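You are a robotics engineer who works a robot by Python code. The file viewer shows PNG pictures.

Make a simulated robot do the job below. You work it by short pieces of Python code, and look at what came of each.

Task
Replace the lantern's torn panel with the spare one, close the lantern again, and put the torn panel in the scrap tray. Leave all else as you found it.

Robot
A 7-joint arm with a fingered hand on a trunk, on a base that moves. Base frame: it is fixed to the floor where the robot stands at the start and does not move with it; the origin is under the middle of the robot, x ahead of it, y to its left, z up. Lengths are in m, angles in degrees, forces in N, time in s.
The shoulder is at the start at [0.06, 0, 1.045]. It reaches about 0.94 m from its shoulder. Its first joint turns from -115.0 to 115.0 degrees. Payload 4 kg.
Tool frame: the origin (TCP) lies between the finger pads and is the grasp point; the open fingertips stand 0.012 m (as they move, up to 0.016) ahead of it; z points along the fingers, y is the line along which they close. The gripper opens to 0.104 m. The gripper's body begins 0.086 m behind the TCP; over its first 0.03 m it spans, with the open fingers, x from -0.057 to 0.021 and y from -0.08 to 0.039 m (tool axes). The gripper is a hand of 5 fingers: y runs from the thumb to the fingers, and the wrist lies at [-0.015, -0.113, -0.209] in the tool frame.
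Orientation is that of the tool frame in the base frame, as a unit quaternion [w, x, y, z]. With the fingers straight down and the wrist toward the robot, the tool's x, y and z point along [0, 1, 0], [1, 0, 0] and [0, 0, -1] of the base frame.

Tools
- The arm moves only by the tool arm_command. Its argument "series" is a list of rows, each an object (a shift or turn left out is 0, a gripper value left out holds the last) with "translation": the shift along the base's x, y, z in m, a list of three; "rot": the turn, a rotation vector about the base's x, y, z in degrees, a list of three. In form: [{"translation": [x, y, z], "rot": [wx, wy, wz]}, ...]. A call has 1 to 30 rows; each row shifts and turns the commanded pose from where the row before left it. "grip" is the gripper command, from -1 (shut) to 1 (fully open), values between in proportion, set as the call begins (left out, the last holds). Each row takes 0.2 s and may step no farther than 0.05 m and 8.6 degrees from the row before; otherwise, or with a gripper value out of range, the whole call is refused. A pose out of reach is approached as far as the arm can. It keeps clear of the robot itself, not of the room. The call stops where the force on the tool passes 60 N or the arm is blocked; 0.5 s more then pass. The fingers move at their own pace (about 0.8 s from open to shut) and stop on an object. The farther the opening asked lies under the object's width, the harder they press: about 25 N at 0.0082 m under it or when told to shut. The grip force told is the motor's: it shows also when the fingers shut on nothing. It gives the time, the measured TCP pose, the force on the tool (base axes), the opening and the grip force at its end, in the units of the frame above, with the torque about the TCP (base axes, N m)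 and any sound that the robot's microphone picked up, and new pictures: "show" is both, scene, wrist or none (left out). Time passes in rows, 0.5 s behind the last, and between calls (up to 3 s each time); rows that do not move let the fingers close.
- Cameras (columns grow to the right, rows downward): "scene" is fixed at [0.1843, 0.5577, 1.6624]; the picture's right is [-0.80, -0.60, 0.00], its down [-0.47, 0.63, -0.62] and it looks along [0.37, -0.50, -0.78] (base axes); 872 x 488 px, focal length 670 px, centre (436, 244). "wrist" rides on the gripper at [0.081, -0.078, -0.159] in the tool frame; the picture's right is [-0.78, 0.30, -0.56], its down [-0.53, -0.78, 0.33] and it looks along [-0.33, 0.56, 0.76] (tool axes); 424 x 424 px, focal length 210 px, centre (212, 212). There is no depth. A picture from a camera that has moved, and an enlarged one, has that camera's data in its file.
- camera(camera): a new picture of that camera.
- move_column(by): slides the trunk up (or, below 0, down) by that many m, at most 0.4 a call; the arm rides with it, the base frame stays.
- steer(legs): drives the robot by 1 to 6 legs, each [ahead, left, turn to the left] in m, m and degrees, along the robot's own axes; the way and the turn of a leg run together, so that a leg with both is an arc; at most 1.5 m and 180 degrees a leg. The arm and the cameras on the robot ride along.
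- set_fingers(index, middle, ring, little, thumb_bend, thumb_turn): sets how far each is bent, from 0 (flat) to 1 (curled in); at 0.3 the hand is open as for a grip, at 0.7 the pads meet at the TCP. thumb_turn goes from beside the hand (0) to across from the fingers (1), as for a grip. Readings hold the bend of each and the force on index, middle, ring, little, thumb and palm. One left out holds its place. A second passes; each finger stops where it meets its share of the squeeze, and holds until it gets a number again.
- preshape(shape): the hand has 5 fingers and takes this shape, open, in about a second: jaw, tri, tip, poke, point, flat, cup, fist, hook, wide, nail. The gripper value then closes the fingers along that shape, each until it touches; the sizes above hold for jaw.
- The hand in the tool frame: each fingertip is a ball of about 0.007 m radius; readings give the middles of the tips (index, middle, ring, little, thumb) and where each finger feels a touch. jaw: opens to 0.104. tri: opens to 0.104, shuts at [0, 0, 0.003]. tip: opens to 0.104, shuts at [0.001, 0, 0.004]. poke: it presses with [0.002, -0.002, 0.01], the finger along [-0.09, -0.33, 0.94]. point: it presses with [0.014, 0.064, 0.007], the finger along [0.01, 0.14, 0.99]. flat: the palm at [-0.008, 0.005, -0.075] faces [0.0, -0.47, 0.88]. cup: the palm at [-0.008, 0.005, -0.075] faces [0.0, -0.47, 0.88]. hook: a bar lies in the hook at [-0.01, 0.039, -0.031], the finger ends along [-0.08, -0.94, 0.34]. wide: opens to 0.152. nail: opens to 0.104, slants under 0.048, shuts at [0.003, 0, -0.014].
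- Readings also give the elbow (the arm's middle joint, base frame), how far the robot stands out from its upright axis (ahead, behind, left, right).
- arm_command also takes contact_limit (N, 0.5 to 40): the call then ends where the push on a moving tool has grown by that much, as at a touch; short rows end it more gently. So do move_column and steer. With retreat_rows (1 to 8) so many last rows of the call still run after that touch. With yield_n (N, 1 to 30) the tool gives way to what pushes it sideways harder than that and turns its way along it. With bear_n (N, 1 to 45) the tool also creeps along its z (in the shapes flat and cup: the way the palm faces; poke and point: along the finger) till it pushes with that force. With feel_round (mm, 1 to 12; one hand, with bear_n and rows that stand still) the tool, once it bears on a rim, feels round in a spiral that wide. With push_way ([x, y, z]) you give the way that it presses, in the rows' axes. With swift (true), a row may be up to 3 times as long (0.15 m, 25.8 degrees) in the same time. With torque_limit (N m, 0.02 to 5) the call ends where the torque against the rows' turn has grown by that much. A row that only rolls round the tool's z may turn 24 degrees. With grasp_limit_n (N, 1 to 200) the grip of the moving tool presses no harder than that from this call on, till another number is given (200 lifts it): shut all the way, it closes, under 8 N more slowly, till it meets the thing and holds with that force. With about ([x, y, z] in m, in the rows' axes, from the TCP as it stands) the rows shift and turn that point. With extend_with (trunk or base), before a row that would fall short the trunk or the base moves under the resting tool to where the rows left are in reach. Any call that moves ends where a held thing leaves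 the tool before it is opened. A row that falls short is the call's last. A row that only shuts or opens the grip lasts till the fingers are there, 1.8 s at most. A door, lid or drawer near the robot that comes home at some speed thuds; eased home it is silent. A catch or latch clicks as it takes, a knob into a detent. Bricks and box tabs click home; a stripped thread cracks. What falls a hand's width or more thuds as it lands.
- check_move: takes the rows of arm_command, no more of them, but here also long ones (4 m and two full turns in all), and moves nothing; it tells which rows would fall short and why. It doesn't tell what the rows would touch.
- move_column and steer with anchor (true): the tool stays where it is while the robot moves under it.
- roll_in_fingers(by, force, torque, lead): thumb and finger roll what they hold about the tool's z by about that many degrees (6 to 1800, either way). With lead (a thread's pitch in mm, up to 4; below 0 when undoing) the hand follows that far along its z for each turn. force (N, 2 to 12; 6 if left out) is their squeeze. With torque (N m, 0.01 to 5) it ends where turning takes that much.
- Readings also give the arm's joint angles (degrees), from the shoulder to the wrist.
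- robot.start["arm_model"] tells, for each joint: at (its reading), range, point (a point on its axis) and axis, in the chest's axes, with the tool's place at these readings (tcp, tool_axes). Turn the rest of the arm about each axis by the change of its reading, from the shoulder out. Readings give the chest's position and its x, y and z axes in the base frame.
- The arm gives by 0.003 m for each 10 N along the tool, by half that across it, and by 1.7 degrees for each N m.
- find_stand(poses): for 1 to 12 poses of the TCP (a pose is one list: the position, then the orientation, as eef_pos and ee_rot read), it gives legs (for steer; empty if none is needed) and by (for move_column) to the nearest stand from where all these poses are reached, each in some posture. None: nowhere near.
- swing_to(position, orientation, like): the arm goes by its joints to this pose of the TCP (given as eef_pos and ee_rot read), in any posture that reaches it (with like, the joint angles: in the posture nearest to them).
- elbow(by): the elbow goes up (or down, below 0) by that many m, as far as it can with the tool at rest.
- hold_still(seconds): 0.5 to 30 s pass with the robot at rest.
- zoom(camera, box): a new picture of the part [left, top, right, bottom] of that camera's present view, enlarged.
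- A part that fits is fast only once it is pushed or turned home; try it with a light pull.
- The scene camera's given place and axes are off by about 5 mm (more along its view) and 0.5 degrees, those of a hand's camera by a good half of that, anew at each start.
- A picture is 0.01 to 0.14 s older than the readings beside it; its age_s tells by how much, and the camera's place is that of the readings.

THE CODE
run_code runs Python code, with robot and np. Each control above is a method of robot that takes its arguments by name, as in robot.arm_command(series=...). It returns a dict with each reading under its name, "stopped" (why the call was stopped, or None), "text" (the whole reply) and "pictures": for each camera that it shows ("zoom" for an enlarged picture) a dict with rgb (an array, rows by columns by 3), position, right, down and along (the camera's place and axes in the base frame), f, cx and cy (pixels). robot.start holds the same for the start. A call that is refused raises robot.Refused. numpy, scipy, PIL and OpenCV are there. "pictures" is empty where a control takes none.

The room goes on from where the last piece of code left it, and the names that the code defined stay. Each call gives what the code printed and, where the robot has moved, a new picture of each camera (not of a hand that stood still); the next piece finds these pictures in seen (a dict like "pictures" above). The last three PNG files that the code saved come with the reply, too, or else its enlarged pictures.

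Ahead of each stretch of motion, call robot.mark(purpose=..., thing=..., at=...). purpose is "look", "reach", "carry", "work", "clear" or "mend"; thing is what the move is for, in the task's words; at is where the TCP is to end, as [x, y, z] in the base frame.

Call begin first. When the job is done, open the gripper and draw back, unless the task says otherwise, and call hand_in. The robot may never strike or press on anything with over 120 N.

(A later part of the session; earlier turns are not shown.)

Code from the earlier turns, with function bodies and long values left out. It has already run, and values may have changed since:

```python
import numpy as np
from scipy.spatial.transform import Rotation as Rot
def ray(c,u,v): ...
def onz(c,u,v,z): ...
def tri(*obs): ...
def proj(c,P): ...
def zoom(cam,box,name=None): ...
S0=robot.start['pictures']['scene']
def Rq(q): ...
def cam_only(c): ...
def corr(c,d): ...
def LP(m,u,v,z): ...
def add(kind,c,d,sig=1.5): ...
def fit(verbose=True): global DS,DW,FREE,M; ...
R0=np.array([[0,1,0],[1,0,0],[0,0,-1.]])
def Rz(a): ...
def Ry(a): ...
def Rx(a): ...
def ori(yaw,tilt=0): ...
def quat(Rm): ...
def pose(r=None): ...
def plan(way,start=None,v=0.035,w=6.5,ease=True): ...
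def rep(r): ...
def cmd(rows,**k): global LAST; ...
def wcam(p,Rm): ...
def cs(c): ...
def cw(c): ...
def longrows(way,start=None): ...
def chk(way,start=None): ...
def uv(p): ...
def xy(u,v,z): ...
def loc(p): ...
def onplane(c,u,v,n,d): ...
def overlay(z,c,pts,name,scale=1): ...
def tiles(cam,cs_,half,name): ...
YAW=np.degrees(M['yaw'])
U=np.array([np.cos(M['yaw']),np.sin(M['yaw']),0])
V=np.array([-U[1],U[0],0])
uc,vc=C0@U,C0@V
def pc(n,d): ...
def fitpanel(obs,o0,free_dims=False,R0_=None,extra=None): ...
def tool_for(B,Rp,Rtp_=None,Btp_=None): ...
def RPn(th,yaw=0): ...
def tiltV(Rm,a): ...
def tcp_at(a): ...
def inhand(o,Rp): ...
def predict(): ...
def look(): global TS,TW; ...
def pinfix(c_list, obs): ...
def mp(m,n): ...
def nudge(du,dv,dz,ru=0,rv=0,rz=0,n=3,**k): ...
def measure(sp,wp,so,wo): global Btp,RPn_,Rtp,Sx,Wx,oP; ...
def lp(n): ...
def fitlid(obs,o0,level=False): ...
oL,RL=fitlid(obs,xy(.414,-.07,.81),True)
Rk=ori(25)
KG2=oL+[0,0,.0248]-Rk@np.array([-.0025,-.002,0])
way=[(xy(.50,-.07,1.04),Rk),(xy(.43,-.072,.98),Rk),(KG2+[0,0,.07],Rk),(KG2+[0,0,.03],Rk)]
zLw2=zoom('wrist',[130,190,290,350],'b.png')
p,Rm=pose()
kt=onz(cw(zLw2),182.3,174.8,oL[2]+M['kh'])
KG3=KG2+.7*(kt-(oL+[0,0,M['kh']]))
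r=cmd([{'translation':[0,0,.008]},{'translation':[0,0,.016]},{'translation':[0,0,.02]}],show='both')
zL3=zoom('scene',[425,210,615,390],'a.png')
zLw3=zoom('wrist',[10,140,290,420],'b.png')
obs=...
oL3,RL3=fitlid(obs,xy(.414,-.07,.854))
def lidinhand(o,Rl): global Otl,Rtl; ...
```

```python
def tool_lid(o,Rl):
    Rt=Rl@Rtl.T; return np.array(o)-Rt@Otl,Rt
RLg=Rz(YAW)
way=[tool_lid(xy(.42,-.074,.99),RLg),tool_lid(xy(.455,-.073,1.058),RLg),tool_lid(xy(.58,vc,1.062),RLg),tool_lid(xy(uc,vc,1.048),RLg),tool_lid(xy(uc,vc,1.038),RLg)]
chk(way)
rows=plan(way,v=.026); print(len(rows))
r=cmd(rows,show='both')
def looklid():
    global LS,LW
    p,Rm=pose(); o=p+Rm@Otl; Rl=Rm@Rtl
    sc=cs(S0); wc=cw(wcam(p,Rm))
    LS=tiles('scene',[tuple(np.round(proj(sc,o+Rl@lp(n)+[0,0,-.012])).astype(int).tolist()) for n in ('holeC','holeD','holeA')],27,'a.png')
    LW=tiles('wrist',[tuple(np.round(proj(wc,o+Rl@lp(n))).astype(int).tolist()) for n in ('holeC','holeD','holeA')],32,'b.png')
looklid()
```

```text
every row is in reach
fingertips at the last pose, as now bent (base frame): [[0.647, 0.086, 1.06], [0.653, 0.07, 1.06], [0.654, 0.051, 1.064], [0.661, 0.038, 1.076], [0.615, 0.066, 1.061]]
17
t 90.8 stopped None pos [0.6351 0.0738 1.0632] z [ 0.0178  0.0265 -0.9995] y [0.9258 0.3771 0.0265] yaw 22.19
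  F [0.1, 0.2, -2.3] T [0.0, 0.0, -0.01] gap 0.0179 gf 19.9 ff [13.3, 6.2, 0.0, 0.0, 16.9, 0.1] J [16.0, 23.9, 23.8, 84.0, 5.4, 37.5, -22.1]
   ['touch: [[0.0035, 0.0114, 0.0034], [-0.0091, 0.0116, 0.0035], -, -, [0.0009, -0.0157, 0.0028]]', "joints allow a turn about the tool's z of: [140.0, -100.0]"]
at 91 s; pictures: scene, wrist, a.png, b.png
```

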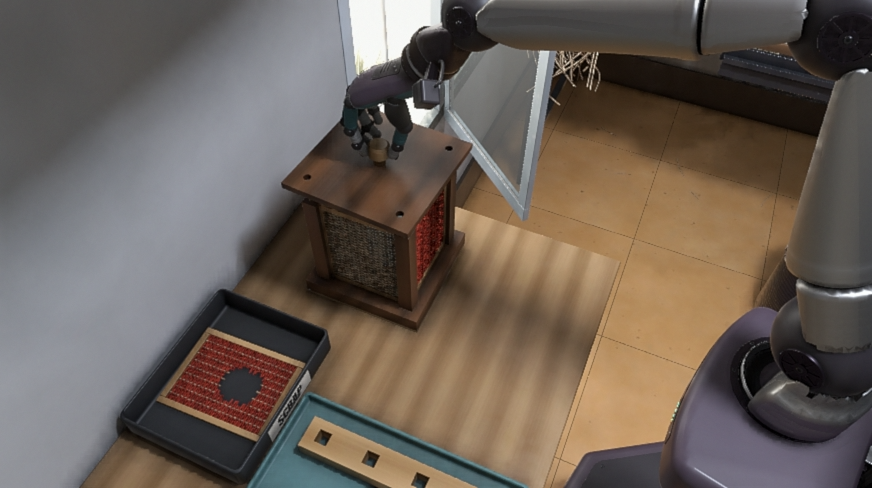

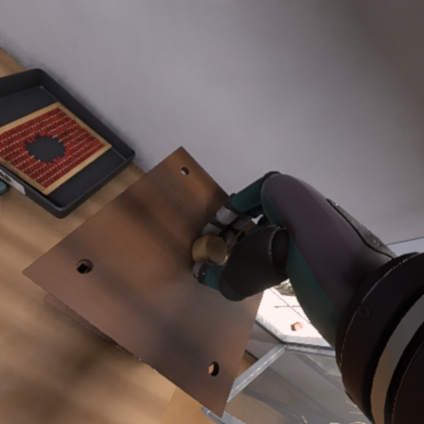

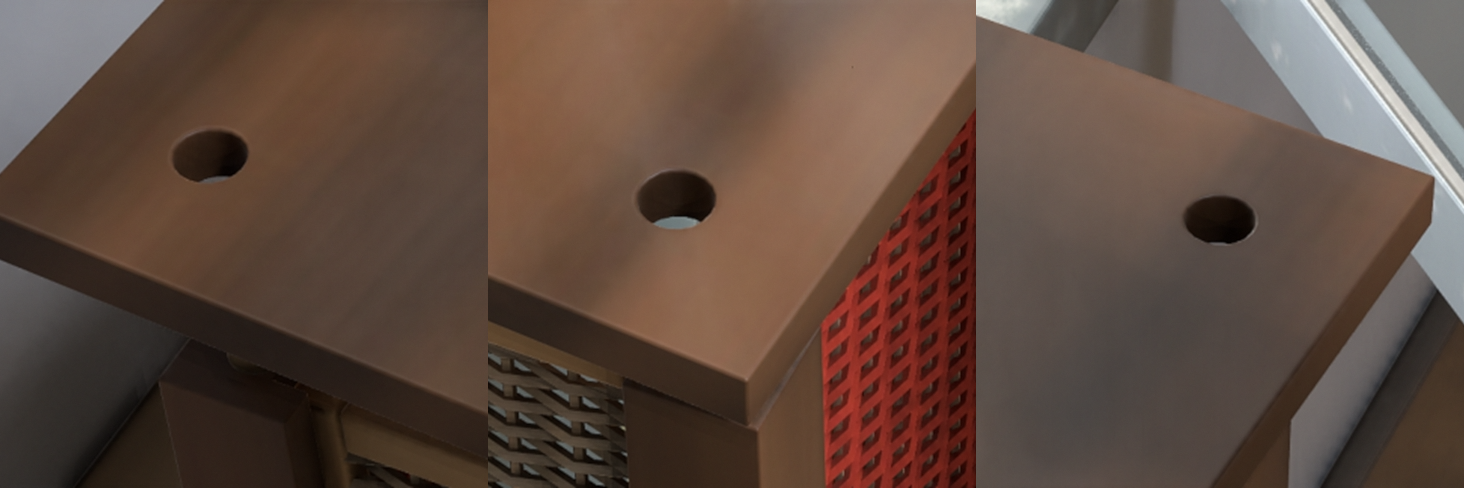

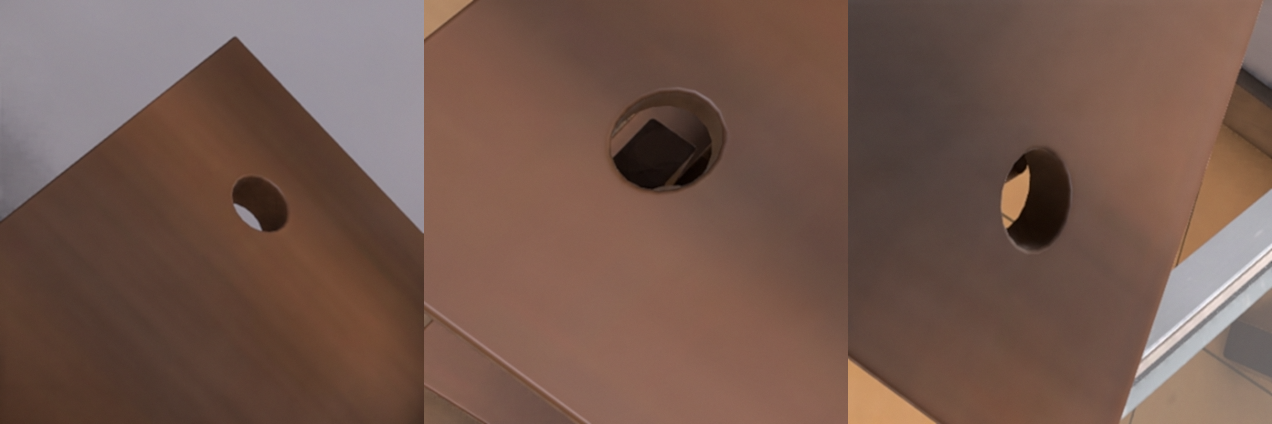

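```python
def measlid(so,wo):
    global oLc,RLc
    obs=[(cs(LS[int(u//488)]),n,u,v,2) for n,(u,v) in so.items()]+[(cw(LW[int(u//424)]),n,u,v,2.5) for n,(u,v) in wo.items()]
    oLc,RLc=fitlid(obs,pose()[0]-[0,0,.026]); lidinhand(oLc,RLc)
    for k in 'ABCD': print(k,'hole bottom - pin tip',(loc(oLc+RLc@lp('holeb'+k))-loc(mp(M,'pin'+k)))*1000)
measlid({'holeC':(210,155),'holeD':(676.5,199.5),'holeA':(1220,219),'lidD':(750,383),'lidA':(1434,177)},{'holeC':(260,204),'lidC':(235,36),'holeD':(668.5,140),'holeA':(1036,199)})
print(proj(cw(LW[1]),mp(M,'pinD')),proj(cw(LW[1]),LP(M,-.059,.059,1.0006)))
```

```text
lid [0.6333 0.0731 1.0372] loc [-0.0011  0.0021  1.0372] rot [ 0.9932 -0.4258 -3.1499] res [ 0.9  1.2  0.8  0.8  0.9  0.7 -0.7 -0.5  1.  -0.2  0.5 -1.1  0.6 -0.8
  0.3 -0.4  1.3 -1. ]
lid in hand [-0.0004 -0.0027  0.0259] [ -0.2281   0.8968 -12.531 ]
A hole bottom - pin tip [-4.8056  6.2325  5.782 ]
B hole bottom - pin tip [-5.0214 -1.4835  6.7572]
C hole bottom - pin tip [ 2.6766 -1.7165  9.2159]
D hole bottom - pin tip [2.8924 5.9995 8.2408]
[678.5278 210.9914] [795.7565 207.1098]
at 91 s; pictures: none, as the robot has not moved
```

```python
rows=plan([tool_lid(xy(uc,vc,1.0335),RLg)],v=.002,w=.8); print(len(rows))
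r=cmd(rows,contact_limit=3,show='both')
looklid()
```

```text
6
t 92.5 stopped None pos [0.6366 0.0729 1.0599] z [ 0.016   0.0064 -0.9999] y [0.9061 0.4226 0.0172] yaw 25.0
  F [1.2, 0.3, -1.9] T [0.01, 0.01, -0.02] gap 0.018 gf 19.8 ff [12.9, 6.4, 0.0, 0.0, 17.0, 0.0] J [16.9, 24.9, 24.9, 83.1, 5.4, 38.4, -25.6]
   ['touch: [[0.003, 0.0121, 0.004], [-0.0083, 0.0119, 0.004], -, -, [-0.001, -0.0166, 0.0028]]', "joints allow a turn about the tool's z of: [140.0, -100.0]"]
at 93 s; pictures: scene, wrist, a.png, b.png
```

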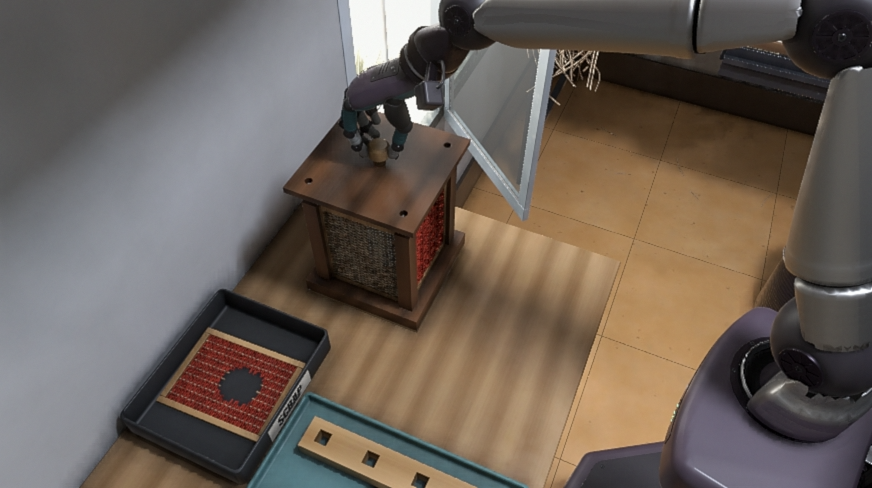

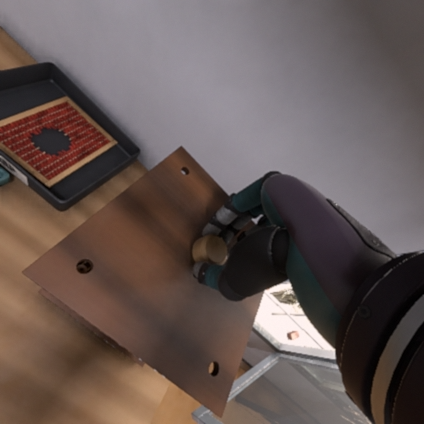

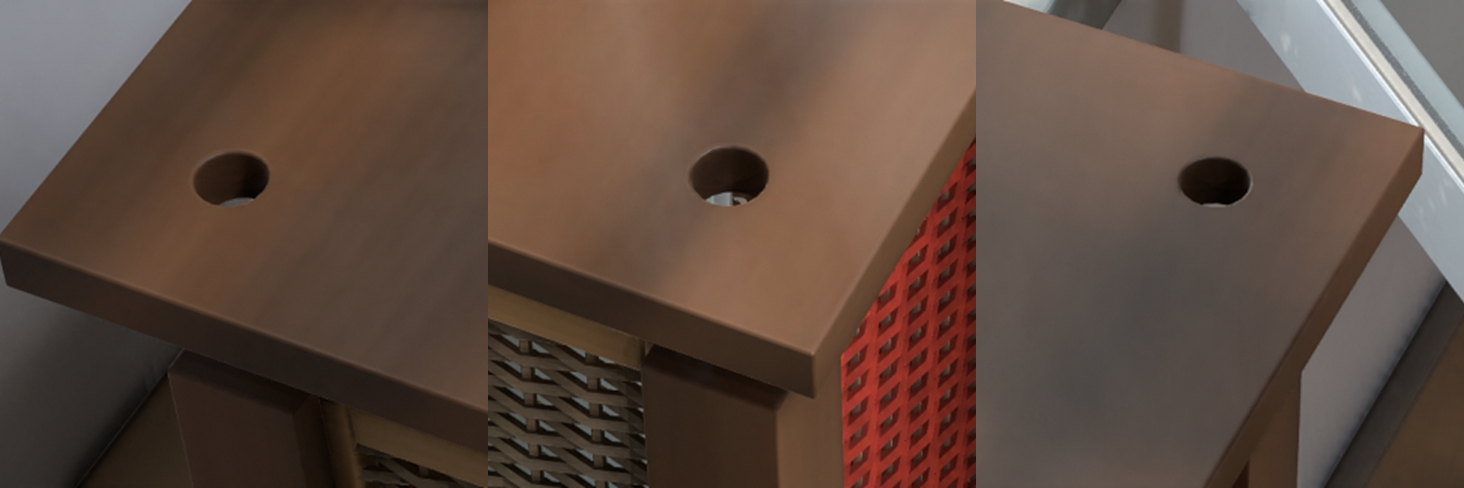

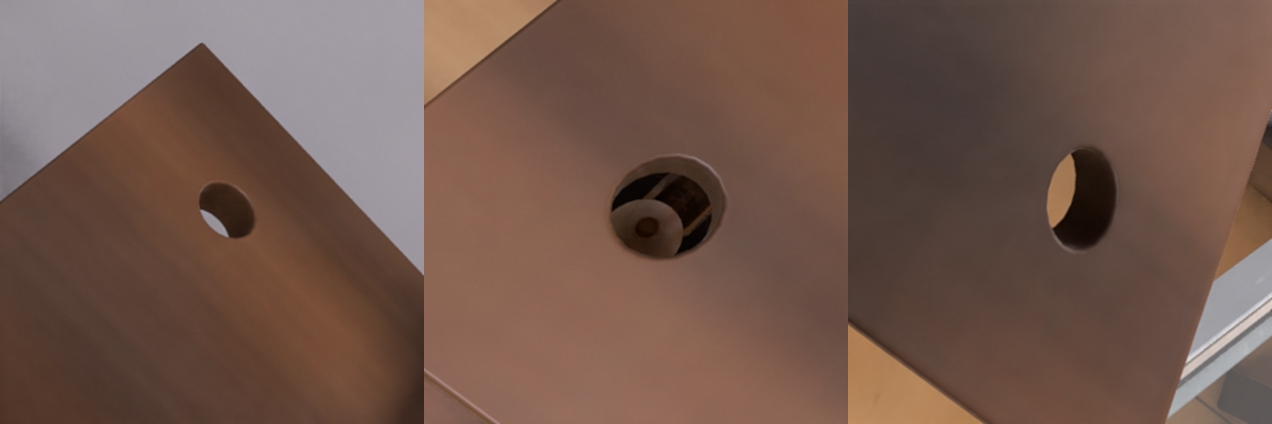

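```python
measlid({'holeC':(231,179),'holeD':(729,176.5),'holeA':(1215,181),'lidD':(813,354),'lidA':(1424,128)},{'holeC':(226.5,210),'lidC':(202,42),'holeD':(668.5,206.5),'holeA':(1081.5,199)})
print(proj(cw(LW[1]),mp(M,'pinD')))
```

```text
lid [0.6354 0.0707 1.0345] loc [ 0.0004 -0.0008  1.0345] rot [-0.2876 -0.2575 -0.1723] res [ 1.4 -0.6  1.1 -0.1  1.4 -0.5  0.8  0.4  1.3 -0.9 -0.2 -0.2 -0.   0.4
  0.4 -2.2 -1.2 -3.5]
lid in hand [-0.0015 -0.0025  0.0253] [ -0.3682   0.7607 -12.3739]
A hole bottom - pin tip [ 0.2105 -0.5958  4.8574]
B hole bottom - pin tip [ 0.2085 -1.0159  5.4888]
C hole bottom - pin tip [ 0.6317 -1.0183  4.7857]
D hole bottom - pin tip [ 0.6338 -0.5982  4.1543]
[649.098  219.2641]
at 93 s; pictures: none, as the robot has not moved
```

```python
robot.mark(purpose='work',thing="lantern's lid",at=[.6365,.0735,1.0355])
rows=[{'translation':(V*.0002-U*.0001+[0,0,-.004]).tolist()}]*4+[{'translation':[0,0,-.003]}]*5
r=cmd(rows,contact_limit=6,show='both')
looklid()
```

```text
t 95.1 stopped stopped in row 9: the force on the tool changed by as much as was asked; the commanded pose now lies on the row's line, as far along as the tool got pos [0.635  0.0726 1.0353] z [ 0.0187  0.0071 -0.9998] y [0.9056 0.4236 0.0199] yaw 25.07
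  F [-1.2, 0.1, 0.0] T [0.03, -0.03, 0.01] gap 0.018 gf 19.8 ff [12.8, 6.3, 0.0, 0.0, 17.9, 0.0] J [16.8, 26.3, 24.9, 85.6, 5.4, 34.6, -26.3]
   ['touch: [[0.0026, 0.0126, 0.0036], [-0.0101, 0.0121, 0.004], -, -, [-0.0003, -0.0157, 0.0029]]', "joints allow a turn about the tool's z of: [140.0, -100.0]", "stopped in row 9: the force on the tool changed by as much as was asked; the commanded pose now lies on the row's line, as far along as the tool got"]
at 95 s; pictures: scene, wrist, a.png, b.png
```

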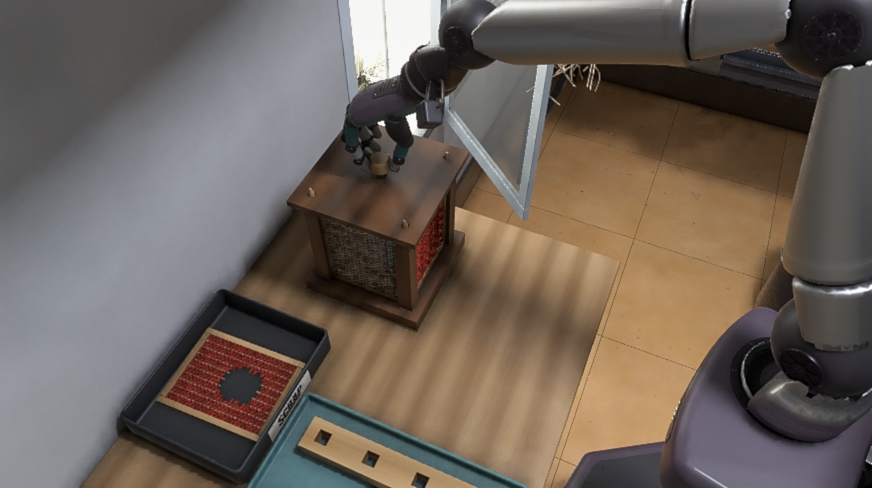

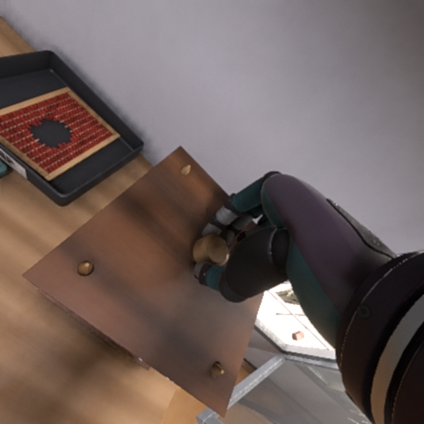

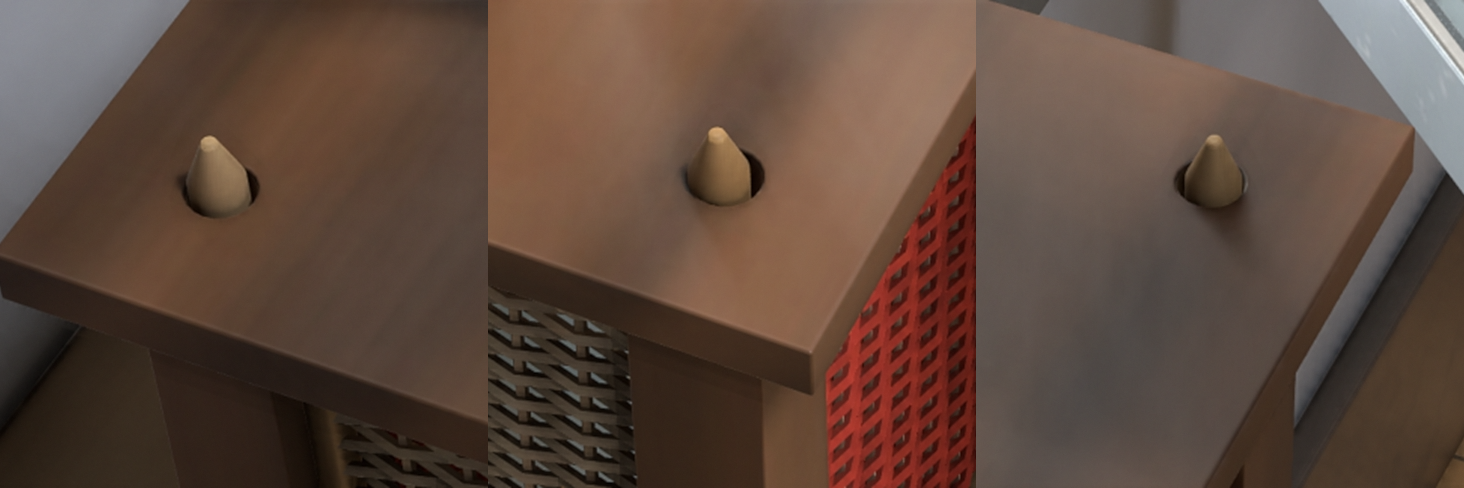

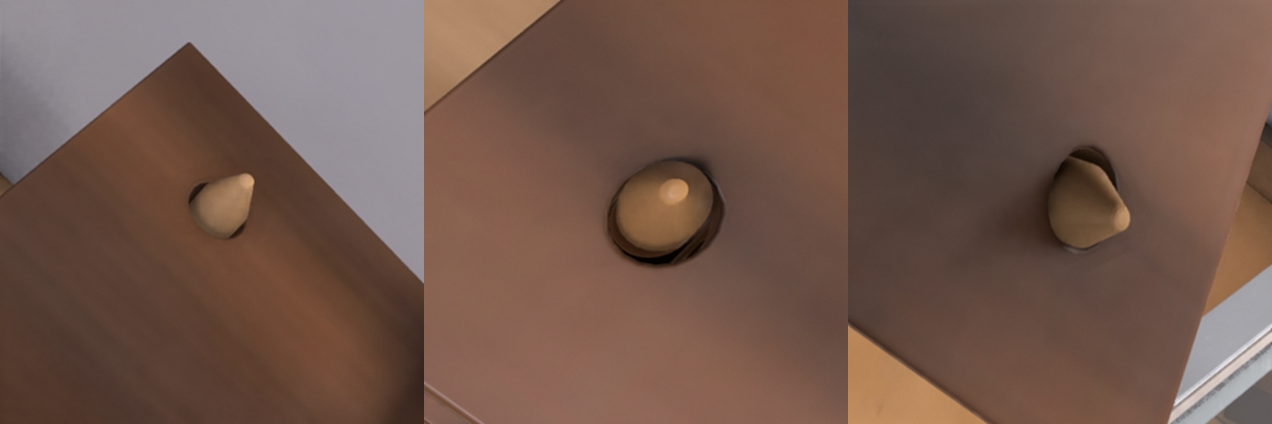

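```python
p,Rm=pose()
END=np.array([.50,.0,1.13])
robot.mark(purpose='clear',thing="lantern's lid",at=END.tolist())
rows=[{},{}]+plan([(p+[0,0,.05],Rm),(END,ori(22))],v=.03)
r=cmd(rows,grip=1,show='both')
zE=zoom('scene',[307,120,453,202],'a.png'); zE2=zoom('scene',[100,100,560,488],'b.png'); zE3=zoom('wrist',[60,80,240,260],'c.png')
```

```text
t 102.5 stopped None pos [0.5022 0.0009 1.1299] z [-0.0022  0.0039 -1.    ] y [ 0.9271  0.3749 -0.0006] yaw 22.02
  F [0.2, -0.5, -0.6] T [-0.01, -0.01, 0.02] gap 0.0963 gf 0.0 ff [0.0, 0.0, 0.0, 0.0, 0.1, 0.0] J [32.0, -0.1, 22.5, 99.2, 24.3, 50.7, -41.9]
   ["joints allow a turn about the tool's z of: [140.0, -110.0]"]
at 105 s; pictures: scene, wrist, a.png, b.png, c.png
```

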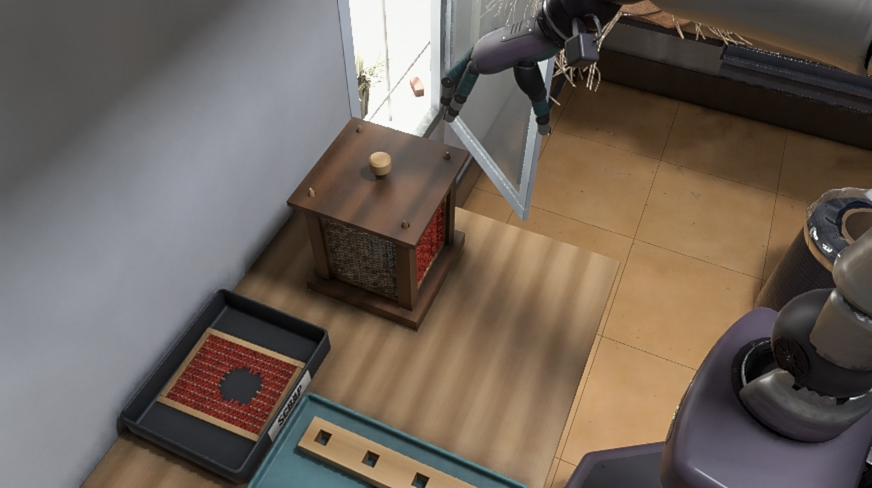

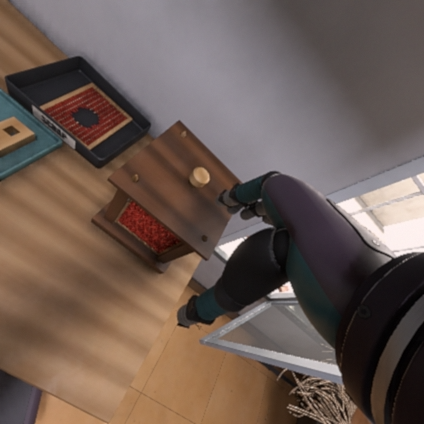

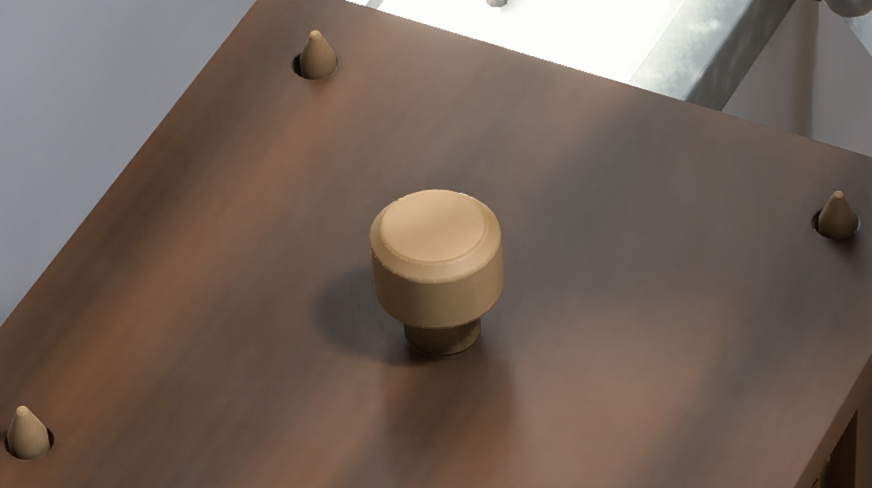

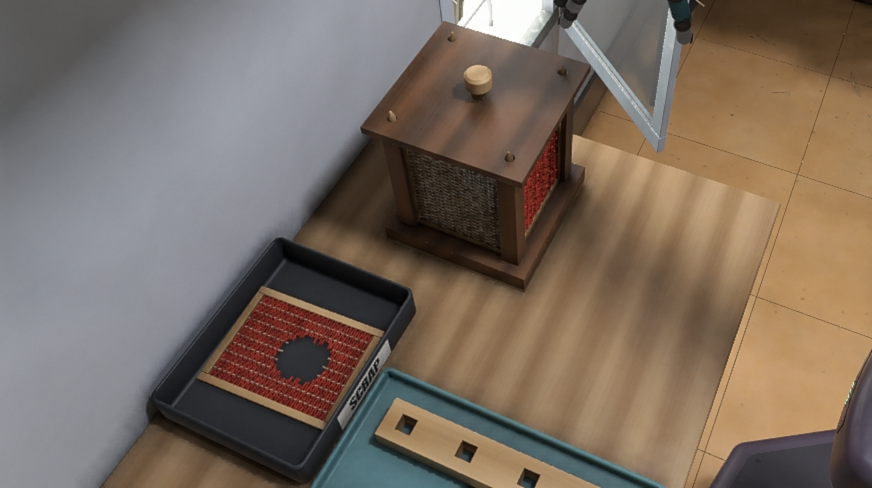

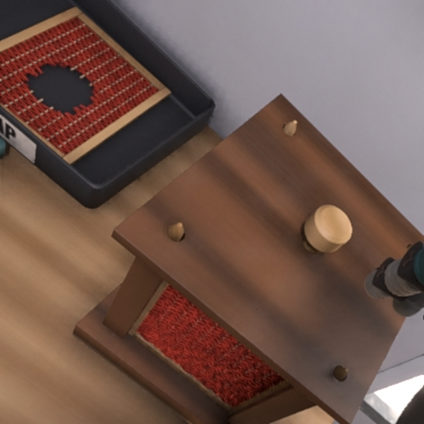

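Request:
hand_in()

```text
Handed in.
```

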